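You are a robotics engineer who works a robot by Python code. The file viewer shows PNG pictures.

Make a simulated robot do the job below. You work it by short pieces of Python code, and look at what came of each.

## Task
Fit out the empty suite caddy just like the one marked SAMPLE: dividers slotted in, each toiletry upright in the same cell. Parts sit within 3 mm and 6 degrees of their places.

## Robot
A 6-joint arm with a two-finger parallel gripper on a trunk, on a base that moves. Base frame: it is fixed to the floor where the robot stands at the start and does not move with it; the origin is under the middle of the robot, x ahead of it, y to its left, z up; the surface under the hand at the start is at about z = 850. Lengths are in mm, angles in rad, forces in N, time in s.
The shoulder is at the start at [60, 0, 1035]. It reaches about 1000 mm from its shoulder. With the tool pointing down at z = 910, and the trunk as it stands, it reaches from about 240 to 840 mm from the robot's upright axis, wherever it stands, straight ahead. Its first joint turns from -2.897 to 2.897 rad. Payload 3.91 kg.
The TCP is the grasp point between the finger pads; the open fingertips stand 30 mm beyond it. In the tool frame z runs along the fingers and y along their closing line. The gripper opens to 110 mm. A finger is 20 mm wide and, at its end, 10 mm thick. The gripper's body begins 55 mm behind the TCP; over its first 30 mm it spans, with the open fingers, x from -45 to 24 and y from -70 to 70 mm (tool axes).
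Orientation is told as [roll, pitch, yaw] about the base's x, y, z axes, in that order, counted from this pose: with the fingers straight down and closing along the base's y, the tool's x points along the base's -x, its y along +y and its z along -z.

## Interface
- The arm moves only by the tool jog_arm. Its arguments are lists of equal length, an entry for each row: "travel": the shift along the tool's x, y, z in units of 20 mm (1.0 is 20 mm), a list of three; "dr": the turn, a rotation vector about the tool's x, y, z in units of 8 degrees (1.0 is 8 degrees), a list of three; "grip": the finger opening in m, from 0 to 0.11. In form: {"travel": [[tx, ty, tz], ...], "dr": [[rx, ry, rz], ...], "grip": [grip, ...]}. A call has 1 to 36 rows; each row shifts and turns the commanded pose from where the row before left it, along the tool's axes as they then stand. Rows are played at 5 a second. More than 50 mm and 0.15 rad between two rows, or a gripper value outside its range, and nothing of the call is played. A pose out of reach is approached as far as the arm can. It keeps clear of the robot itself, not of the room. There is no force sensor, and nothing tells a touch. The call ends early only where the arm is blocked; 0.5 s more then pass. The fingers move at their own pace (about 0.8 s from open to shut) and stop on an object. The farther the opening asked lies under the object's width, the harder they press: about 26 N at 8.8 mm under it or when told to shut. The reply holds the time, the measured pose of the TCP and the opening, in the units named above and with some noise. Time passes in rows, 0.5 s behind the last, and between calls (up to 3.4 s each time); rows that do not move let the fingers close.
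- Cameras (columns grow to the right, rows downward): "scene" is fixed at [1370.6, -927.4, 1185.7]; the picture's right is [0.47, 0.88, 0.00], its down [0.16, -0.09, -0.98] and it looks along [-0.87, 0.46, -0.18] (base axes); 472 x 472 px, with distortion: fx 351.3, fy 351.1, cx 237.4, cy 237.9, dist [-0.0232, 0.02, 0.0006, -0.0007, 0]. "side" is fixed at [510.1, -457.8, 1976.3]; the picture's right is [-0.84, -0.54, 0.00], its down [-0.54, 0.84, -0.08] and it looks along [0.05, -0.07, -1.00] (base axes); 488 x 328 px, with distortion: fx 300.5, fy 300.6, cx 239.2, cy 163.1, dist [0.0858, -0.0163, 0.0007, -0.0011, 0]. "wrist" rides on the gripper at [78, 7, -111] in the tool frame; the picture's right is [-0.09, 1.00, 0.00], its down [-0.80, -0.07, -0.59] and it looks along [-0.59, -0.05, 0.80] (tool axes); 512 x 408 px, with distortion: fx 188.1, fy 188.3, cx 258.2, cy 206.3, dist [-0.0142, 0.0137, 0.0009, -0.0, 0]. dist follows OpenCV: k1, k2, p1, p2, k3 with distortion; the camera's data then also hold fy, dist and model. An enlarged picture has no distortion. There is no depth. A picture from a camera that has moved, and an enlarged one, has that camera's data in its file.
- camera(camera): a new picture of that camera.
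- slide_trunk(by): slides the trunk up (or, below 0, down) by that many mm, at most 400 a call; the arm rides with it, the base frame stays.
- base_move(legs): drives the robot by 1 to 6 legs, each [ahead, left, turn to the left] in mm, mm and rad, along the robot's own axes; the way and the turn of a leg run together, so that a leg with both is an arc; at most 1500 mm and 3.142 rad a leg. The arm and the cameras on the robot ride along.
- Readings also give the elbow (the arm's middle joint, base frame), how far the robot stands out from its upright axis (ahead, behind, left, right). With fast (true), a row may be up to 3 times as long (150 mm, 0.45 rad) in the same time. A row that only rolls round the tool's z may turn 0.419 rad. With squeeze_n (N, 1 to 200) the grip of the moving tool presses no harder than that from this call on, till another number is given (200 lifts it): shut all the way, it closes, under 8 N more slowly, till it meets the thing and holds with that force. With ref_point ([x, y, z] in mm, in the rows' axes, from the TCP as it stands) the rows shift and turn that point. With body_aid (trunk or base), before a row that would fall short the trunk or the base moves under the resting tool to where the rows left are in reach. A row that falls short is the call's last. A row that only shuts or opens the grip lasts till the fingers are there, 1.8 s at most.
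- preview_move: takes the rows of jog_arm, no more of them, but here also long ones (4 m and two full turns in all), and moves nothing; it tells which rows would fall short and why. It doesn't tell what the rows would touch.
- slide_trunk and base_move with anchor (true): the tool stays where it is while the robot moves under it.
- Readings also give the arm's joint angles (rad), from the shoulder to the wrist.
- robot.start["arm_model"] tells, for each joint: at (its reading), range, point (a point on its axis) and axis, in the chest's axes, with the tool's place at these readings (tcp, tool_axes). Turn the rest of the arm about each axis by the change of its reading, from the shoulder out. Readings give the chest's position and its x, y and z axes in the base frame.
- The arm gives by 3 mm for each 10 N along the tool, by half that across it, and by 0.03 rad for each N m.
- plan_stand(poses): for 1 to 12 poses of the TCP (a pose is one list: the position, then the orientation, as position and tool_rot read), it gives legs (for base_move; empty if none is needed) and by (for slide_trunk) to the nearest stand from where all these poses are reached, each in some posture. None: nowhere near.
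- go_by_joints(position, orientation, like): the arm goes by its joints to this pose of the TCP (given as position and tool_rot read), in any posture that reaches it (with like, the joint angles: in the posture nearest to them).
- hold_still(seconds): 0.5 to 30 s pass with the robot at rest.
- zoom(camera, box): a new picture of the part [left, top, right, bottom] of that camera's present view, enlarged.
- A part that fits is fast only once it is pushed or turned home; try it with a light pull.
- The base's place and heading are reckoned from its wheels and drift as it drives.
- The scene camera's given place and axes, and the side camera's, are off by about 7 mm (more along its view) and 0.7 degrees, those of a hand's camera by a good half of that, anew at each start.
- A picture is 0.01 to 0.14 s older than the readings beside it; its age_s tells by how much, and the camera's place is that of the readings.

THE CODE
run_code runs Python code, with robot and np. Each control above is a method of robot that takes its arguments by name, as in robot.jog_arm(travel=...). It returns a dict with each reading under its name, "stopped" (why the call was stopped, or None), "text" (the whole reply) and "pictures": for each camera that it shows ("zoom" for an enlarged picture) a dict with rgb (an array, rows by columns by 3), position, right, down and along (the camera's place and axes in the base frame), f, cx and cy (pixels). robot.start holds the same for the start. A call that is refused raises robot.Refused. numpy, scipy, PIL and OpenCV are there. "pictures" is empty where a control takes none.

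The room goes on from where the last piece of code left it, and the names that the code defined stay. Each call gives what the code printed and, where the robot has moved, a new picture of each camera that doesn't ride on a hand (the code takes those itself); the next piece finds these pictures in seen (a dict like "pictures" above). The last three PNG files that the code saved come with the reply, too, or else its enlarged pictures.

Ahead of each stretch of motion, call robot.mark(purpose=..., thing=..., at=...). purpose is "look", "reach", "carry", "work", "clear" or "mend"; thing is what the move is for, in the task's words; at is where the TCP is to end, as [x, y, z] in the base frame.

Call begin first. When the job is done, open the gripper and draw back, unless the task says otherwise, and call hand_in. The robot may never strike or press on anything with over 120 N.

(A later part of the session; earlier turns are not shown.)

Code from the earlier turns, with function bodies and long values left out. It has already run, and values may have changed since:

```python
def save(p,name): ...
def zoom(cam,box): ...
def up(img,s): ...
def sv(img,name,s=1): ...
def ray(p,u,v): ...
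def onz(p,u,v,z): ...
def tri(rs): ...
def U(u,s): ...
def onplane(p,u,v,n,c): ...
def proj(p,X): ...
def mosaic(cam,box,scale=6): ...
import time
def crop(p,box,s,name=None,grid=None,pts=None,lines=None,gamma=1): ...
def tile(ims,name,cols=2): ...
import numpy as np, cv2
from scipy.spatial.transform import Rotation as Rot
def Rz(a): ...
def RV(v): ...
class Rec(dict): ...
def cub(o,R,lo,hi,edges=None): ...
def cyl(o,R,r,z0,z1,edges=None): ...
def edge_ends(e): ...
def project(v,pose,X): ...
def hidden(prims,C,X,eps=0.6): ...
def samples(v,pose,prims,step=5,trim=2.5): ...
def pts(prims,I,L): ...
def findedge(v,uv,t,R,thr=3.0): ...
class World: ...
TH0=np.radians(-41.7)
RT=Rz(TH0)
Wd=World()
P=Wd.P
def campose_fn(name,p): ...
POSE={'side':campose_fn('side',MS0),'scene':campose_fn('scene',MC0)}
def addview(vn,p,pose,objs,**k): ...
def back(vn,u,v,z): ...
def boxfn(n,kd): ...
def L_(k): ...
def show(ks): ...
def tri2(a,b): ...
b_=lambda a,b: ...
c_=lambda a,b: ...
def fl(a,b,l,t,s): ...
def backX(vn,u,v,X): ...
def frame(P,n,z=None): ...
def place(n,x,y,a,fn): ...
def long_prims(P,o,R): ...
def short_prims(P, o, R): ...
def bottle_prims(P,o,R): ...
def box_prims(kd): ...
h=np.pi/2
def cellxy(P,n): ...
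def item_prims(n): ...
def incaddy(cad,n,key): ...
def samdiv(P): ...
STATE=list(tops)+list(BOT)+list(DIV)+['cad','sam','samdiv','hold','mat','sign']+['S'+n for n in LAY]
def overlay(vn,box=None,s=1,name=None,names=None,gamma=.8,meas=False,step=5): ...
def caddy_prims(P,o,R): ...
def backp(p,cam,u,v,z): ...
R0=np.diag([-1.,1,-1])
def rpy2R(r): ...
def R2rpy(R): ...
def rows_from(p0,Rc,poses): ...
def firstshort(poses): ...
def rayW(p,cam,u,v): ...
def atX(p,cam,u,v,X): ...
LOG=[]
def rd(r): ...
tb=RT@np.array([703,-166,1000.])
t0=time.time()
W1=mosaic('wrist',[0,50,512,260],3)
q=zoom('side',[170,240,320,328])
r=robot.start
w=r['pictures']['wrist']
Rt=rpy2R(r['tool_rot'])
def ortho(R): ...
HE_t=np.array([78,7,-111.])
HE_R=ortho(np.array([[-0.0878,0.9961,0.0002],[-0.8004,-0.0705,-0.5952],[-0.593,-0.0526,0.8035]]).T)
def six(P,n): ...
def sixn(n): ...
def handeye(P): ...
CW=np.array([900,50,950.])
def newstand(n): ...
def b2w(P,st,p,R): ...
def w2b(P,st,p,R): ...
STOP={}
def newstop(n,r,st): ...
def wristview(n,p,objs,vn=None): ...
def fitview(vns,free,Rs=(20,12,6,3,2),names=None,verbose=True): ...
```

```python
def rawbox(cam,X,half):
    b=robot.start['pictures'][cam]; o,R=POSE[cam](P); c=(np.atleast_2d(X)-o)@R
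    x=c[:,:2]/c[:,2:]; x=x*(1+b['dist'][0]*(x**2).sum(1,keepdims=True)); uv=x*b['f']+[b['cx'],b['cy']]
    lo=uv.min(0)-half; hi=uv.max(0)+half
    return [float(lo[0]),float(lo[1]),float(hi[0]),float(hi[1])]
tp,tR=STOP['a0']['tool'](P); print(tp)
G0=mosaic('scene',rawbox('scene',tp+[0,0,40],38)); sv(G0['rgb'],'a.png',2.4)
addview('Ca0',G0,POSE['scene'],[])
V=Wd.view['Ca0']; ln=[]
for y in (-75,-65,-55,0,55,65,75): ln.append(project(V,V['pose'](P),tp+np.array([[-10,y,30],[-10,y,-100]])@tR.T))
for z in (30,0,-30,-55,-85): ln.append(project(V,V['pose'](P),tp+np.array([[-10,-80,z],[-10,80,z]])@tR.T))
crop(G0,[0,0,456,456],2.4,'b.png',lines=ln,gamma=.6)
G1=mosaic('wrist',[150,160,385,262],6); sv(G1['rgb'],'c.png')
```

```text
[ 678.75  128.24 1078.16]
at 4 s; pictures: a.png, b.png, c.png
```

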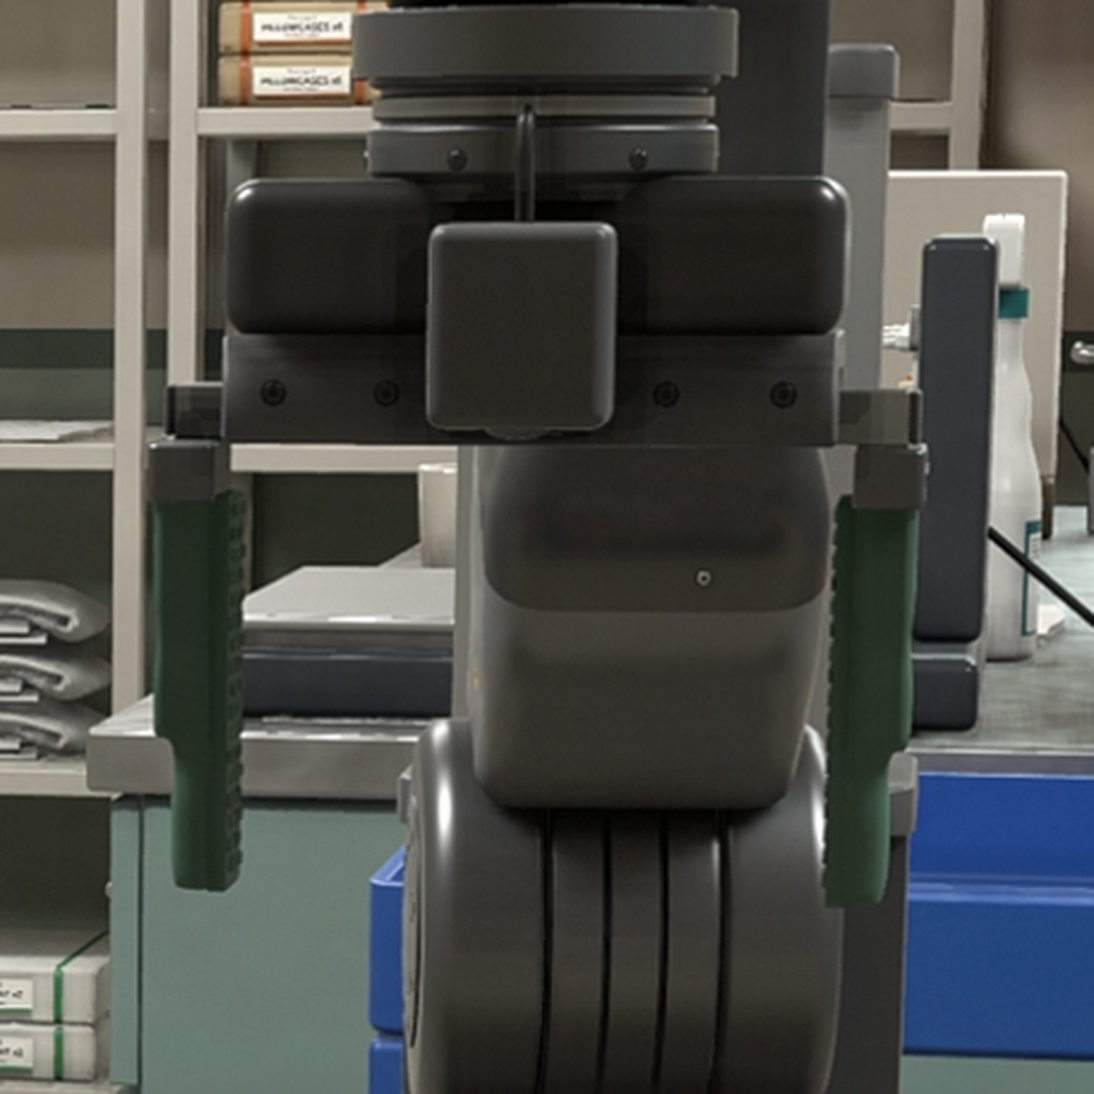

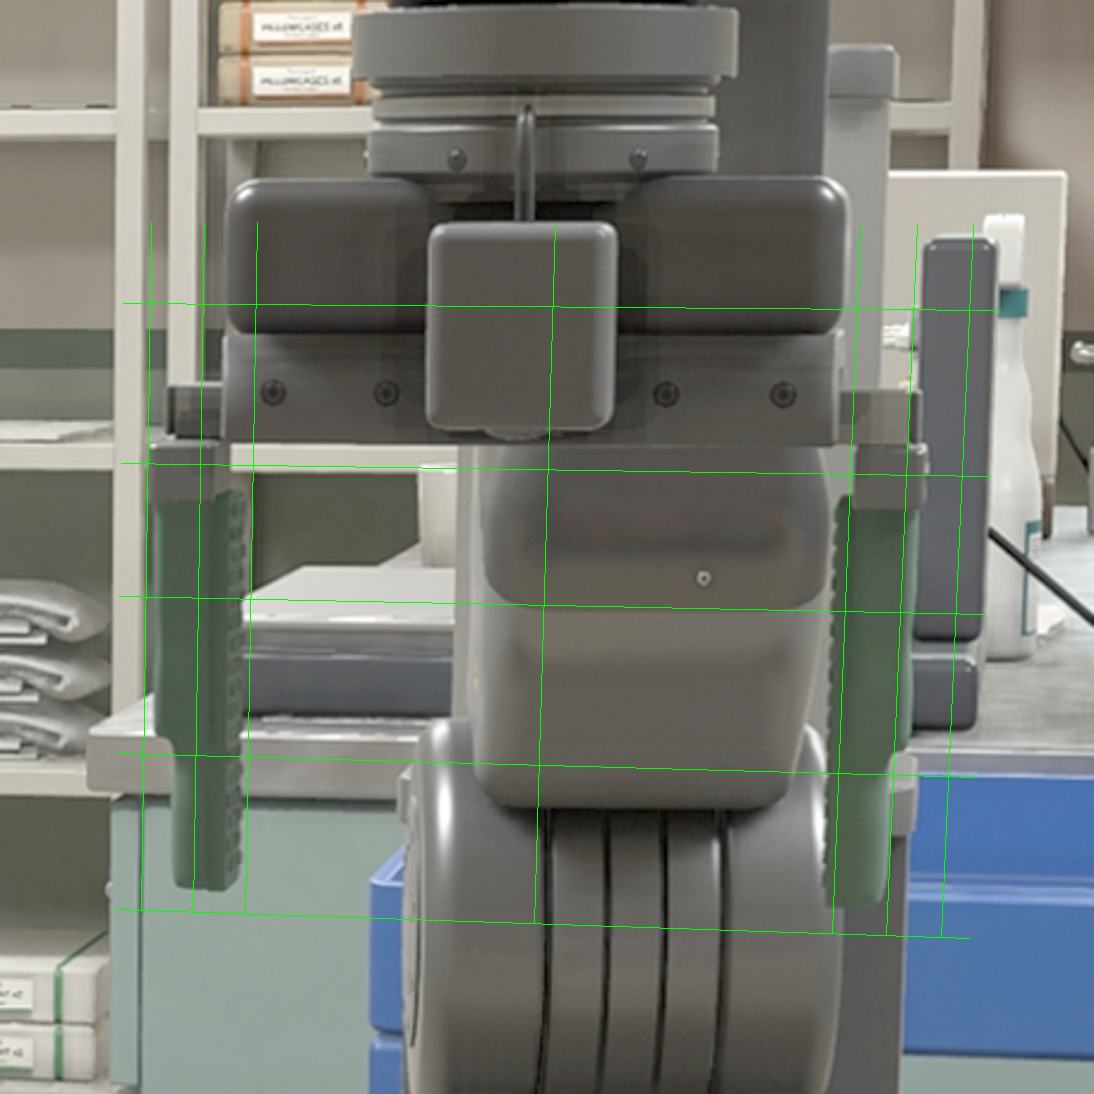

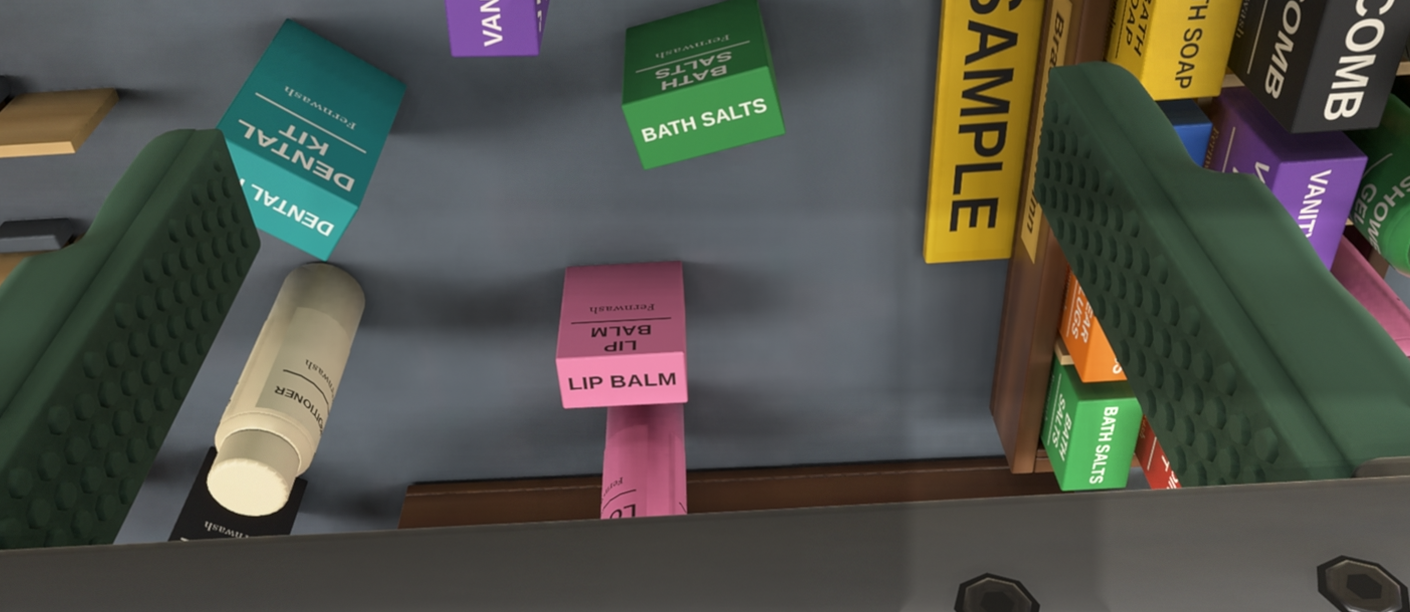

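```python
r=rd(robot.base_move(legs=[[128,0,0]])); print(r['text'],r['stopped'])
W2=mosaic('wrist',[0,20,512,260],3)
newstand('B'); newstop('b0',r,'B'); wristview('b0',W2,STATE)
for k in sixn('b0'): P[k]=P[k.replace('b0','a0')]
fitview('Wb0',sixn('b0'),Rs=(20,15,10,6,3,2)); show(sixn('b0'))
overlay('Wb0',name='a.png')
q=zoom('side',[170,225,320,328]); sv(q['rgb'],'b.png',2)
```

```text
t: 5.3
position: [691.4, -441.8, 1084.1]
tool_rot: [-0.001, 0.003, -0.7]
gripper_width: 109.9
joint angles: [-0.159, 0.471, 0.0, 1.223, 0.0, 1.449, 0.159]
elbow: [425.5, -204.0, 1384.1]
trunk travel left (down, up): [-393.0, 147.0]
robot x, y, heading: [249.7, -88.8, -0.699]
stands out: [612.0, 280.0, 280.0, 280.0]
chest position: [249.4, -88.8, 977.8]
chest axes: [[0.7644, -0.6447, -0.0013], [0.6447, 0.7644, -0.0002], [0.0011, -0.0007, 1.0]] None
fit ['Wb0'] (np.float64(0.33762157056913167), 3108)
b0.x=-3.60  b0.y=0.64  b0.z=-6.78  b0.rx=-0.0087  b0.ry=0.0033  b0.rz=-0.0091
at 5 s; pictures: scene, side, a.png, b.png
```

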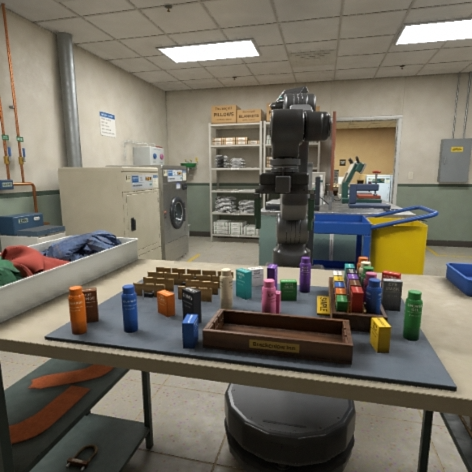

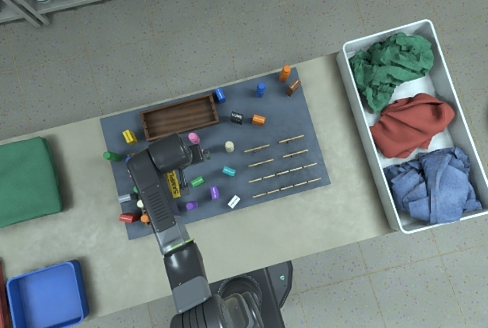

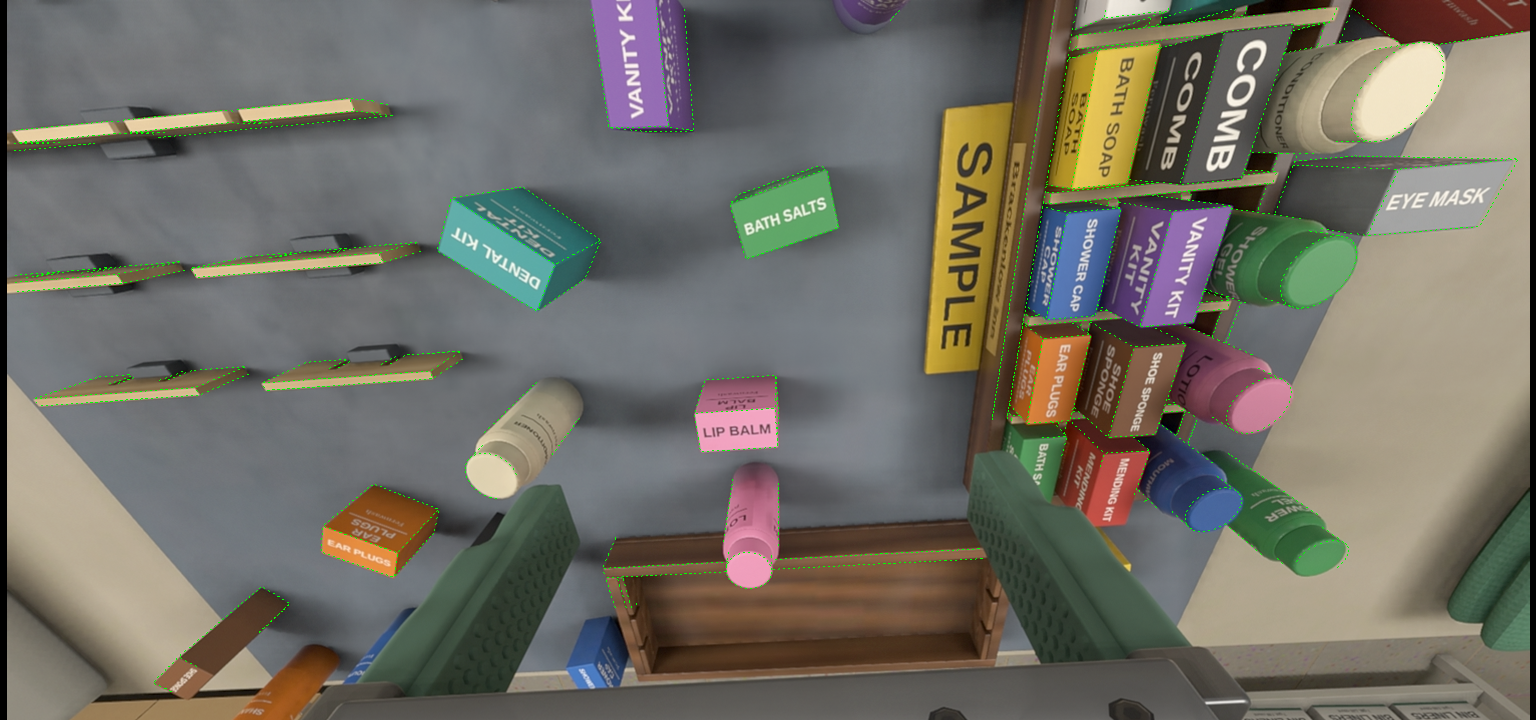

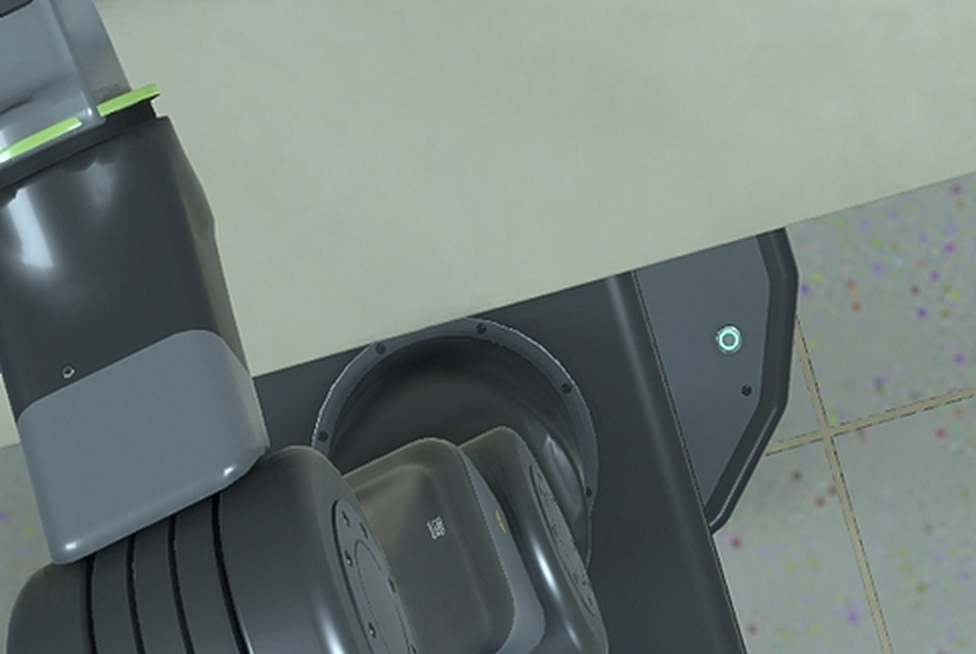

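```python
for k,v,s in [('fx',10,.3),('f0',0,.5),('ft',10,.5),('fk',14,.7),('ry',57.5,1.5),('rz0',-59.5,1.5),('rx',14,3)]: Wd.par(k,v,s)
def hand_objs(n):
    tool=STOP[n]['tool']; g=STOP[n]['w']/2
    def fing(P):
        o,Q=tool(P); pr=[]
        for s in(1,-1):
            a,b=sorted([s*(g+P['f0']),s*(g+P['ft'])]); pr.append(cub(o,Q,[-P['fx'],a,4],[P['fx'],b,30],['z++','z+-','z-+','z--','x++','x-+','y++','y-+']))
            a,b=sorted([s*(g+P['f0']),s*(g+P['fk'])]); e='-' if s>0 else '+'; pr.append(cub(o,Q,[-P['fx'],a,-45],[P['fx'],b,-1],['z++','z+-','z-+','z--']))
        return pr
    Wd.obj['fing'+n]=fing
    def occ(P):
        o,Q=tool(P); pr=[]
        for s in(1,-1):
            a,b=sorted([s*(g-.8),s*(g+11)]); pr.append(cub(o,Q,[-11,a,-60],[11,b,31],[]))
            a,b=sorted([s*(g-.8),s*(g+15.5)]); pr.append(cub(o,Q,[-11.5,a,-60],[11.5,b,5],[]))
        return pr+[cub(o,Q,[-20,-75,-100],[17,75,-58],[]),cub(o,Q,[-47,-18,-100],[0,18,-60],[])]
    Wd.obj['occ'+n]=occ
for n in('a0','b0'): hand_objs(n)
tp,tR=STOP['b0']['tool'](P)
G2=mosaic('scene',rawbox('scene',tp+[0,0,25],38)); addview('Cb0',G2,POSE['scene'],['fingb0']); Wd.view['Ca0']['objs']=['finga0']
def link(n,sp=.6,sr=.0015):
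    S=STOP[n]
    def fn(P):
        p,R=b2w(P,S['st'],S['pb'],S['Rb']); o,Q=S['tool'](P)
        return np.r_[(o-p)/sp,Rot.from_matrix(Q@R.T).as_rotvec()/sr]
    return fn
for k,v in zip(sixn('he'),[0,2,-4.5,.008,0,0]): pass
fr=sixn('a0')+sixn('b0')+sixn('he')+sixn('A')+sixn('B')+['f0','ft','fk']
for R_ in (14,8,4,2.5):
    for vn in('Ca0','Cb0'): Wd.measure(vn,R_)
    print(Wd.solve(fr,[k for k in Wd.meas if k[0] in('Ca0','Cb0','Wa0','Wb0')],c=max(.6,R_/4),extra=[link('a0'),link('b0')]))
show(sixn('he')); show(sixn('A')); show(sixn('B')); show(['f0','ft','fk'])
tile([overlay('Ca0',s=1.6,gamma=.6),overlay('Cb0',s=1.6,gamma=.6)],'a.png')
addview('Fa0',G1,STOP['a0']['cam'],['finga0']); overlay('Fa0',name='b.png')
overlay('Wb0',name='c.png')
```

```text
(np.float64(0.3714384196987083), 5774)
(np.float64(0.365494528762609), 5784)
(np.float64(0.3604658308912648), 5787)
(np.float64(0.35558689738628524), 5780)
he.x=9.02  he.y=4.32  he.z=6.29  he.rx=0.0049  he.ry=0.0030  he.rz=0.0206
A.x=5.40  A.y=2.86  A.z=1.77  A.rx=-0.0028  A.ry=-0.0012  A.rz=0.0130
B.x=6.84  B.y=-0.56  B.z=-0.0928  B.rx=-0.0031  B.ry=0.0004  B.rz=0.0114
f0=-0.41  ft=11.20  fk=14.37
at 5 s; pictures: a.png, b.png, c.png
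```

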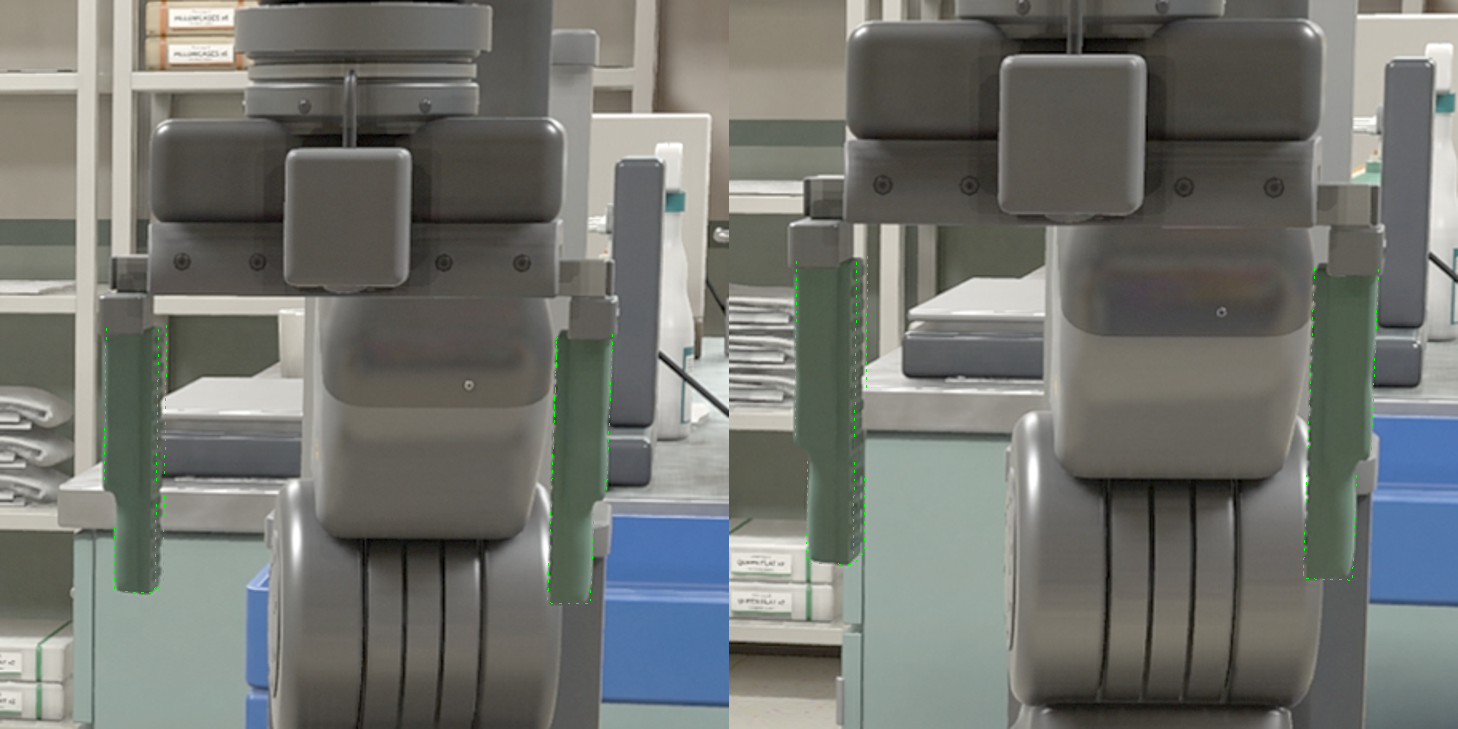

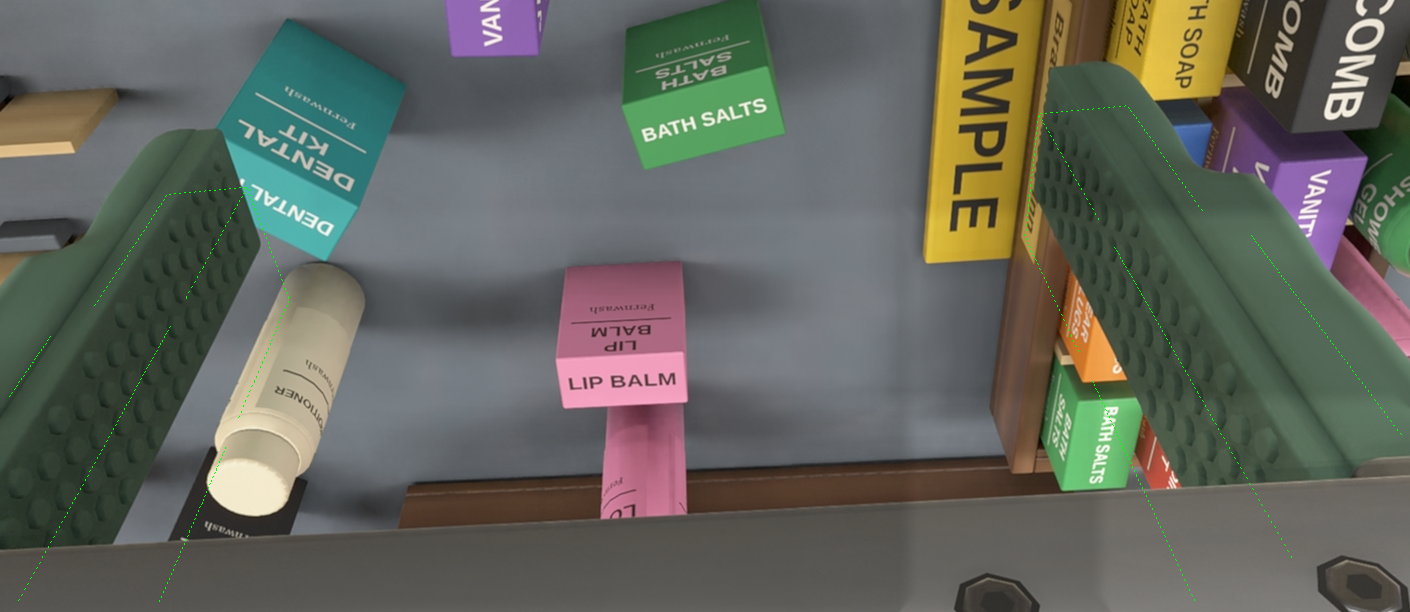

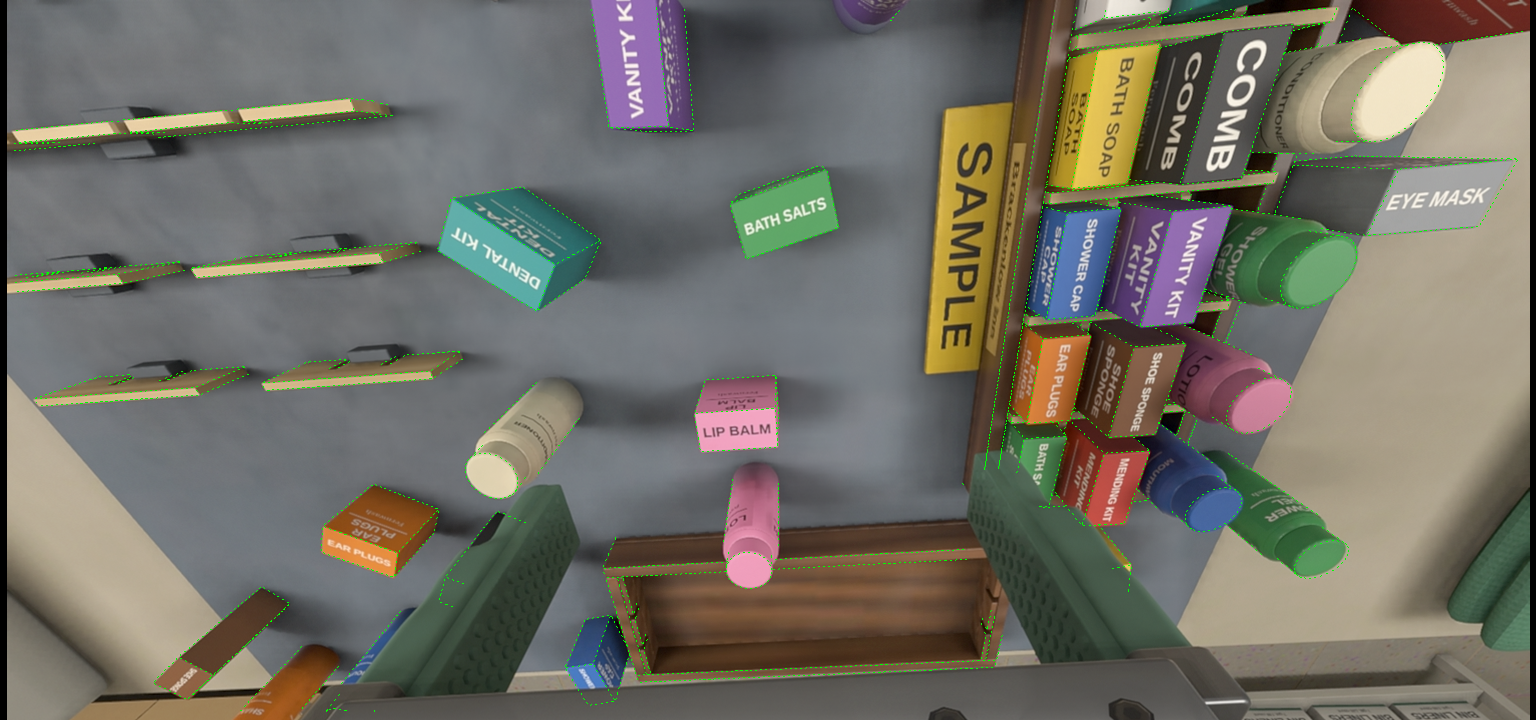

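```python
for k in sixn('he')+sixn('A')+sixn('B')+['f0','ft','fk']: P[k]=Wd.prior[k][0]
Wd.view['Ca0']['sig']=Wd.view['Cb0']['sig']=5
Wd.addpts('Fa0','finga0',[2,2,0,0],[(1,1,1),(-1,1,1),(1,-1,1),(-1,-1,1)],[(219,129),(261,244),(1049,67),(1033,197)]); Wd.view['Fa0']['sig']=2
fr=sixn('a0')+sixn('b0')+sixn('he')+sixn('A')+sixn('B')+['f0','ft','fk','fx']
print(Wd.solve(fr,[k for k in Wd.meas if k[0] in('Fa0','Wa0','Wb0')],c=50,extra=[link('a0'),link('b0')]))
show(sixn('he'))
for R_ in (8,4,2.5):
    for vn in('Ca0','Cb0'): Wd.measure(vn,R_)
    for vn in('Wa0','Wb0'): Wd.measure(vn,2)
    print(Wd.solve(fr,[k for k in Wd.meas if k[0] in('Fa0','Ca0','Cb0','Wa0','Wb0')],c=max(1,R_/3),extra=[link('a0'),link('b0')]))
show(sixn('he')); show(sixn('A')); show(sixn('B')); show(['f0','ft','fk','fx']); print(Wd.res(('Fa0','finga0'),P))
tile([overlay('Ca0',s=1.6,gamma=.6),overlay('Cb0',s=1.6,gamma=.6)],'a.png'); overlay('Fa0',name='b.png')
```

```text
(np.float64(0.3463548431741212), 5383)
he.x=1.02  he.y=3.15  he.z=6.55  he.rx=0.0084  he.ry=0.0018  he.rz=-0.0038
(np.float64(0.3963051587274881), 6629)
(np.float64(0.386944859110023), 6656)
(np.float64(0.3853726615453769), 6646)
he.x=1.79  he.y=3.51  he.z=5.47  he.rx=0.0082  he.ry=0.0019  he.rz=-0.0011
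A.x=-3.89  A.y=-2.27  A.z=0.41  A.rx=0.0002  A.ry=-0.0001  A.rz=-0.0084
B.x=-2.59  B.y=-2.96  B.z=-1.23  B.rx=-0.0003  B.ry=0.0006  B.rz=-0.0102
f0=0.79  ft=11.10  fk=15.07  fx=10.03
[-0.24 -0.09  0.38  4.95 -0.1   0.18 -1.53 -0.28]
at 5 s; pictures: a.png, b.png
```

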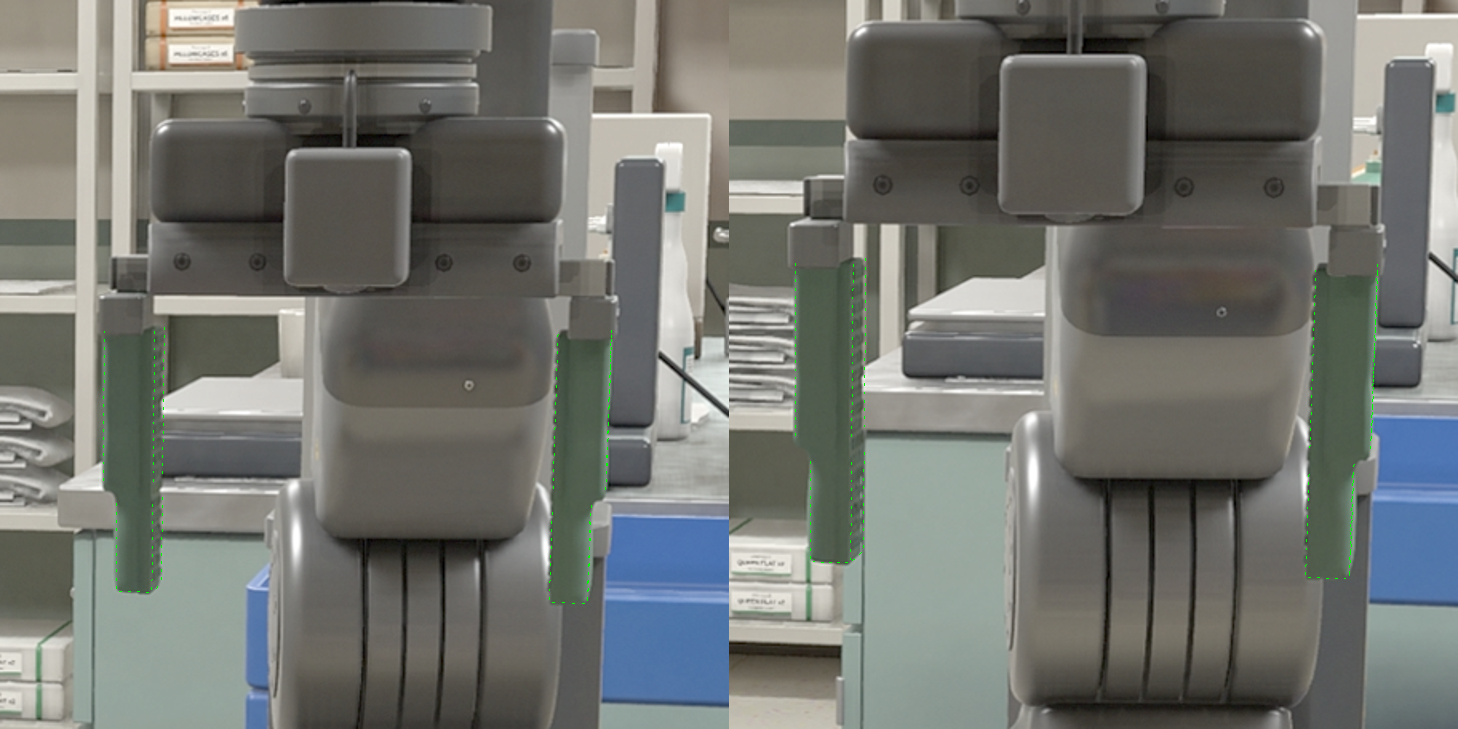

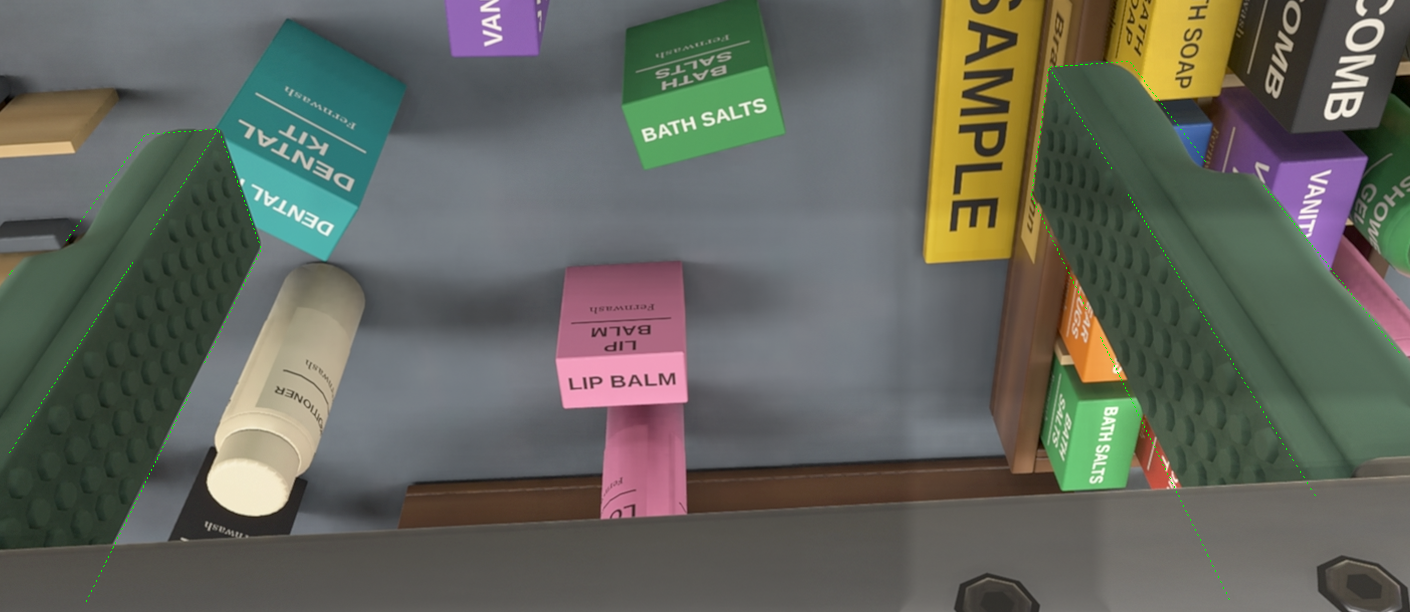

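```python
src2=r'''
def toR(q): return Rz(q[3])@R0@RV([q[4],q[5],0])
def toq(p,R,near=0.):
    M=R@R0.T; psi=np.arctan2(M[1,0]-M[0,1],M[0,0]+M[1,1]); psi+=2*np.pi*round((near-psi)/(2*np.pi))
    v=Rot.from_matrix((Rz(psi)@R0).T@R).as_rotvec(); return np.r_[p,psi,v[:2]]
def plan(wps,acc=450.,vmax=215.,wmax=.70):
    """wps: list of (q7, blend radius, speed on the way to it); NaN entries are spread along the way"""
    Q=np.array([w[0] for w in wps],float); d=np.r_[0,np.cumsum(np.linalg.norm(np.diff(Q[:,:3],axis=0),axis=1)+1e-6)]
    for j in range(3,7):
        ok=~np.isnan(Q[:,j]); Q[:,j]=np.interp(d,d[ok],Q[ok,j])
    L=lambda a,b:max(np.linalg.norm(a[:3]-b[:3]),np.linalg.norm(a[3:6]-b[3:6])*vmax/wmax,1e-6)
    D=[Q[0]];V=[wps[1][2]]
    def line(b,v):
        a=D[-1]; n=int(np.ceil(L(a,b)/1.0))
        for t in np.arange(1,n+1)/n: D.append(a+(b-a)*t); V.append(v)
    for i in range(1,len(Q)):
        r=wps[i][1] if i<len(Q)-1 else 0; v=wps[i][2]
        if r>0:
            la=np.linalg.norm(Q[i,:3]-Q[i-1,:3]); lb=np.linalg.norm(Q[i+1,:3]-Q[i,:3])
            fa=min(r/max(la,1e-6),.5 if (i>1 and wps[i-1][1]>0) else .95); fb=min(r/max(lb,1e-6),.5 if (i+1<len(Q)-1 and wps[i+1][1]>0) else .95)
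            a=Q[i]+(Q[i-1]-Q[i])*fa; b=Q[i]+(Q[i+1]-Q[i])*fb; line(a,v); n=int(np.ceil(L(a,Q[i])+L(Q[i],b)))
            ua=(Q[i]-Q[i-1])[:3]/max(la,1e-6); ub=(Q[i+1]-Q[i])[:3]/max(lb,1e-6); turn=np.linalg.norm(ua-ub)
            vc=np.sqrt(acc*1.2*(fa*la+fb*lb)/max(turn,1e-3))
            for t in np.arange(1,n+1)/n: D.append((1-t)**2*a+2*t*(1-t)*Q[i]+t*t*b); V.append(min(vc,v*(1-t)+wps[i+1][2]*t))
        else: line(Q[i],v)
    D=np.array(D); V=np.minimum(np.array(V,float),vmax); ds=np.array([L(a,b) for a,b in zip(D[:-1],D[1:])]); V[0]=V[-1]=0
    for i in range(1,len(V)): V[i]=min(V[i],np.sqrt(V[i-1]**2+2*acc*ds[i-1]))
    for i in range(len(V)-2,-1,-1): V[i]=min(V[i],np.sqrt(V[i+1]**2+2*acc*.7*ds[i]))
    T=np.r_[0,np.cumsum(2*ds/np.maximum(V[:-1]+V[1:],3))]; n=max(1,int(np.ceil(T[-1]/.2)))
    tt=np.arange(n+1)/n*T[-1]
    return np.array([np.interp(tt,T,D[:,j]) for j in range(7)]).T
def surf(lo,hi,st=3.):
    ax=[np.linspace(a,b,max(2,int(np.ceil((b-a)/st))+1)) for a,b in zip(lo,hi)]
    G=np.stack(np.meshgrid(*ax,indexing='ij'),-1).reshape(-1,3)
    return G[((G==np.array(lo))|(G==np.array(hi))).any(1)]
_F1=surf([-10,0,2],[10,11,30],2); _F2=surf([-10.5,0,-59],[10.5,15.5,2],3)
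_BODY=np.vstack([surf([-20,-70,-110],[24,70,-55],5),surf([-45,-20,-110],[-20,20,-55],5),surf([60,-12,-135],[105,32,-92],5)])
def handpts(g):
    F=np.vstack([_F1,_F2])+[0,g/2,0]; return np.vstack([F,F*[1,-1,1],_BODY])
def sdist(pr,X):
    ty,o,A,_=pr; hh=np.linalg.norm(A,axis=0); c=(X-o)@(A/hh)
    q=np.abs(c)-hh if ty=='b' else np.c_[np.hypot(c[:,0],c[:,1])-hh[0],np.abs(c[:,2])-hh[2]]
    return np.linalg.norm(np.maximum(q,0),axis=1)+np.minimum(q.max(1),0)
def primpts(prs):
    out=[]
    for ty,o,A,_ in prs:
        hh=np.linalg.norm(A,axis=0)
        if ty=='b': out.append(o+surf(-hh,hh,2.5)@(A/hh).T)
        else:
            a=np.arange(40)*np.pi/20; out.append(np.vstack([o+np.c_[r*np.cos(a),r*np.sin(a),np.full(40,z)]@A.T for z in np.linspace(-1,1,max(2,int(hh[2]))) for r in ([1] if abs(z)<1 else [1,.7,.4])]))
    return np.vstack(out)
def clearance(path,objs,held=None,sub=3,lim=15):
    prs=[(o,p) for o in objs for p in Wd.obj[o](Wd.P)]; C=np.array([p[1] for _,p in prs]); E=np.array([np.abs(p[2]).sum(1) for _,p in prs])
    t=np.arange((len(path)-1)*sub+1)/sub; D=np.array([np.interp(t,np.arange(len(path)),path[:,j]) for j in range(7)]).T; best={}
    for ti,q in zip(t,D):
        R=toR(q)
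        for nm,X in (('hand',handpts(q[6])),('held',held)):
            if X is None: continue
            X=q[:3]+X@R.T; lo=X.min(0)-lim; hi=X.max(0)+lim
            for i in np.nonzero(((C+E>lo)&(C-E<hi)).all(1))[0]:
                m=(np.abs(X-C[i])<E[i]+lim).all(1)
                if m.any():
                    dd=sdist(prs[i][1],X[m]).min(); k=(nm,prs[i][0])
                    if dd<lim and dd<best.get(k,(99,))[0]: best[k]=(round(float(dd),1),round(float(ti),1))
    return dict(sorted(best.items(),key=lambda kv:kv[1][0]))
def rows_of(path):
    tr,dr=rows_from(path[0,:3],toR(path[0]),[(q[:3],toR(q)) for q in path[1:]])
    tr=(np.array(tr)/(1+Wd.P['scale'])).tolist()
    return tr,dr,[float(np.clip(q[6]/1000,0,.11)) for q in path[1:]]
def preview(path):
    tr,dr,g=rows_of(path); return robot.preview_move(travel=tr[:36],dr=dr[:36],grip=g[:36])['text']
def run(path,**kw):
    global CMD
    assert np.allclose(path[0,:6],CMD[:6],atol=1e-6),(path[0],CMD)
    tr,dr,g=rows_of(path)
    for i in range(0,len(tr),36):
        r=rd(robot.jog_arm(travel=tr[i:i+36],dr=dr[i:i+36],grip=g[i:i+36],**kw))
        if r['stopped']: print('STOPPED',r['stopped'],r['text']); CMD=path[-1].copy(); return r
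    CMD=path[-1].copy(); return r
def mark(purpose,thing,q): robot.mark(purpose=purpose,thing=thing,at=w2b(Wd.P,'B',np.array(q[:3]),np.eye(3))[0].round(1).tolist())
def readq(r): return toq(*b2w(Wd.P,'B',np.array(r['position'],float),rpy2R(r['tool_rot'])),CMD[3])
def fq(q): return '[%.2f %.2f %.2f | %.4f %.4f %.4f]'%tuple(q[:6])
'''
open('mot.py','w').write(src2); exec(src2)
nan=np.nan
CMD=np.r_[toq(*STOP['b0']['tool'](P)),110.]; print(fq(CMD),fq(readq(LOG[-1])))
ZM=P['zm']
q1=np.array([P['L1.x'],P['L1.y'],ZM+62+30,-h,0,0,30])
path=plan([(CMD,0,0),([q1[0],q1[1]+15,ZM+150,-h,0,0,30],60,215),(q1,0,150)])
print(len(path),clearance(path,STATE,lim=30),preview(path)); print(path.round(2))
```

```text
[808.43 128.07 1082.90 | 0.0175 0.0013 0.0036] [808.44 128.08 1082.90 | 0.0176 0.0013 0.0036]
17 {('hand', 'L1'): (29.0, 16.0)} every row is in reach
[[ 808.43  128.07 1082.9     0.02    0.      0.    110.  ]
 [ 806.71  123.51 1081.65   -0.01    0.      0.    108.69]
 [ 801.56  109.82 1077.89   -0.09    0.      0.    104.76]
 [ 793.33   87.98 1071.9    -0.21    0.      0.     98.5 ]
 [ 784.61   64.84 1065.55   -0.34    0.      0.     91.86]
 [ 775.89   41.69 1059.21   -0.47    0.      0.     85.21]
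 [ 767.17   18.54 1052.86   -0.61    0.      0.     78.57]
 [ 758.45   -4.6  1046.51   -0.74    0.      0.     71.93]
 [ 749.73  -27.75 1040.16   -0.87    0.      0.     65.29]
 [ 741.01  -50.9  1033.81   -1.      0.      0.     58.65]
 [ 732.29  -74.05 1027.47   -1.13    0.      0.     52.  ]
 [ 723.57  -97.19 1021.12   -1.27    0.      0.     45.36]
 [ 715.17 -120.33 1011.77   -1.39    0.      0.     38.96]
 [ 707.58 -143.91  992.92   -1.51    0.      0.     33.19]
 [ 704.04 -158.67  969.6    -1.56    0.      0.     30.49]
 [ 703.41 -164.3   953.85   -1.57    0.      0.     30.01]
 [ 703.4  -165.73  948.44   -1.57    0.      0.     30.  ]]
at 5 s; pictures: scene, side
```

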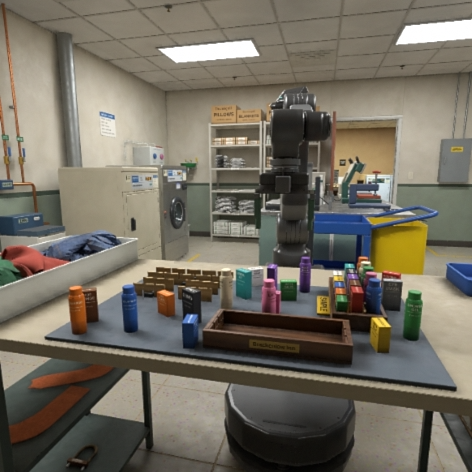

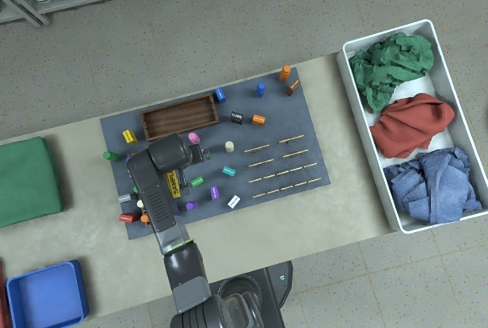

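```python
mark('reach','long divider',[P['L1.x'],P['L1.y'],ZM+46])
r=run(path); print(r['text']); print('cmd ',fq(CMD)); print('read',fq(readq(r)))
NS=[0]; STOPS=['b0']
def look(r,box=[60,0,452,262],scale=3,objs=None,Rs=(8,5,3,2),fit=True):
    NS[0]+=1; n='p%d'%NS[0]; newstop(n,r,'B'); hand_objs(n); STOP[n]['cmd']=CMD.copy()
    m=mosaic('wrist',box,scale); wristview(n,m,objs or STATE); STOPS.append(n)
    if fit:
        fitview('W'+n,sixn(n),Rs=Rs,names=[o for o in (objs or STATE) if not o.startswith('H')]); report(n)
    return n
def toolq(n): return toq(*STOP[n]['tool'](P),STOP[n].get('cmd',CMD)[3])
def report(n):
    S=STOP[n]; q=toolq(n); rq=toq(*b2w(P,'B',S['pb'],S['Rb']),q[3]); print(n,'vision',fq(q),'  -cmd',fq(q-S['cmd'][:6]),'  -read',fq(q-rq))
n=look(r); overlay('W'+n,name='a.png')
```

```text
t: 9.4
position: [418.5, -592.8, 949.5]
tool_rot: [0.002, 0.005, -2.291]
gripper_width: 30.1
joint angles: [0.478, 0.553, 0.0, 1.508, 0.005, 1.079, 1.11]
elbow: [365.6, -297.2, 1370.0]
joints allow a turn about the tool's z of: [1.745, -4.014]
trunk travel left (down, up): [-393.0, 147.0]
robot x, y, heading: [249.8, -88.9, -0.699]
stands out: [540.0, 280.0, 280.0, 327.0]
chest position: [249.5, -89.0, 977.3]
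chest axes: [[0.7644, -0.6447, -0.0008], [0.6447, 0.7644, 0.0008], [0.0001, -0.0011, 1.0]]
cmd  [703.40 -165.73 948.44 | -1.5708 0.0000 0.0000]
read [702.04 -165.17 948.45 | -1.5735 -0.0014 0.0047]
fit ['Wp1'] (np.float64(0.19494099960083133), 1371)
p1 vision [701.93 -165.42 947.58 | -1.5737 -0.0035 0.0054]   -cmd [-1.47 0.31 -0.86 | -0.0029 -0.0035 0.0054]   -read [-0.11 -0.24 -0.87 | -0.0003 -0.0021 0.0007]
at 9 s; pictures: scene, side, a.png
```

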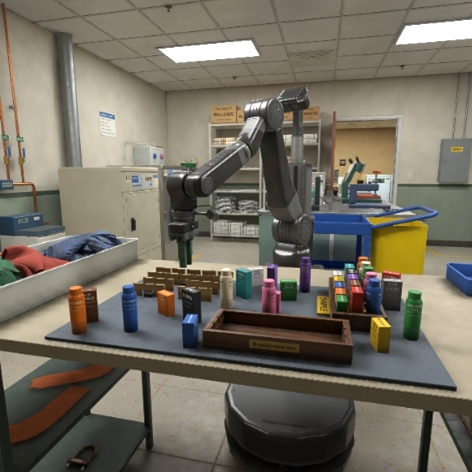

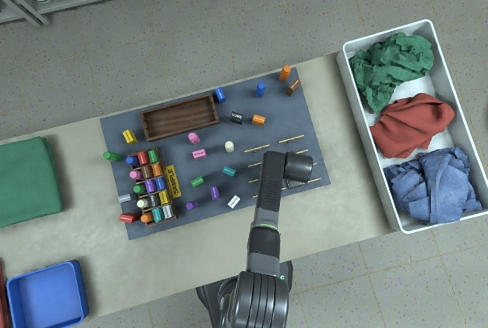

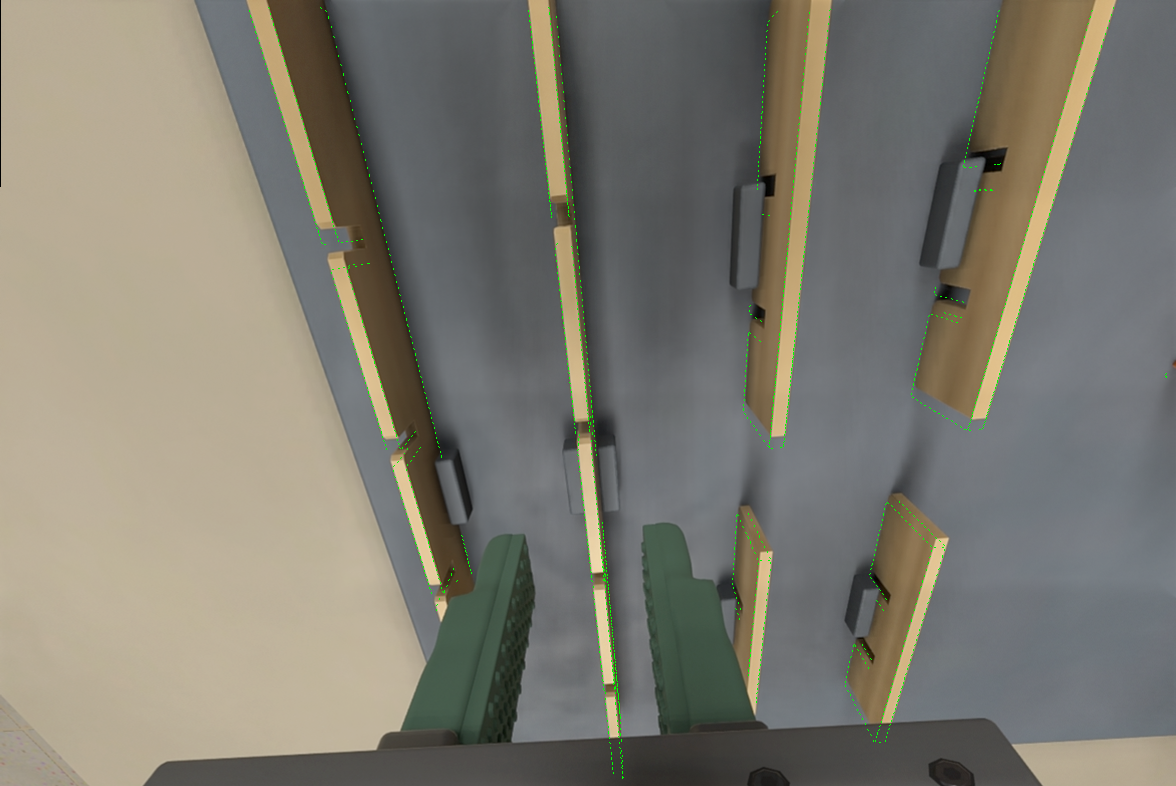

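```python
# rail edge as a line in normalised wrist-camera coordinates
V=Wd.view['Wp1']; RAIL=[((u-V['cx'])/V['f'],(v-V['cy'])/V['f']) for u,v in[(165,761),(985,718)]]
def railmask(vn):
    V=Wd.view[vn]; H,W=V['rgb'].shape[:2]; x=(np.arange(W)-V['cx'])/V['f']; y=(np.arange(H)-V['cy'])/V['f']
    (x0,y0),(x1,y1)=RAIL; V['mask']=V.get('mask',True)&(y[:,None]<y0+(x[None,:]-x0)*(y1-y0)/(x1-x0)-0.012)
_wv=wristview
def wristview(n,p,objs,vn=None): vn=_wv(n,p,objs,vn); railmask(vn); return vn
for vn in('Wa0','Wb0','Wp1'): railmask(vn)
P['p1.y']+=-4.5
fitview('Wp1',sixn('p1'),Rs=(8,5,3,2)); report('p1'); overlay('Wp1',name='a.png')
tp,tR=STOP['p1']['tool'](P)
G=mosaic('scene',rawbox('scene',tp+[0,0,0],38)); addview('Cp1',G,POSE['scene'],['fingp1']+STATE,sig=3); overlay('Cp1',s=2.2,name='b.png',gamma=.6)
```

```text
fit ['Wp1'] (np.float64(0.19182739127258577), 1538)
p1 vision [701.94 -168.83 947.61 | -1.5739 -0.0032 0.0051]   -cmd [-1.45 -3.10 -0.83 | -0.0031 -0.0032 0.0051]   -read [-0.10 -3.65 -0.84 | -0.0004 -0.0018 0.0004]
at 9 s; pictures: a.png, b.png
```

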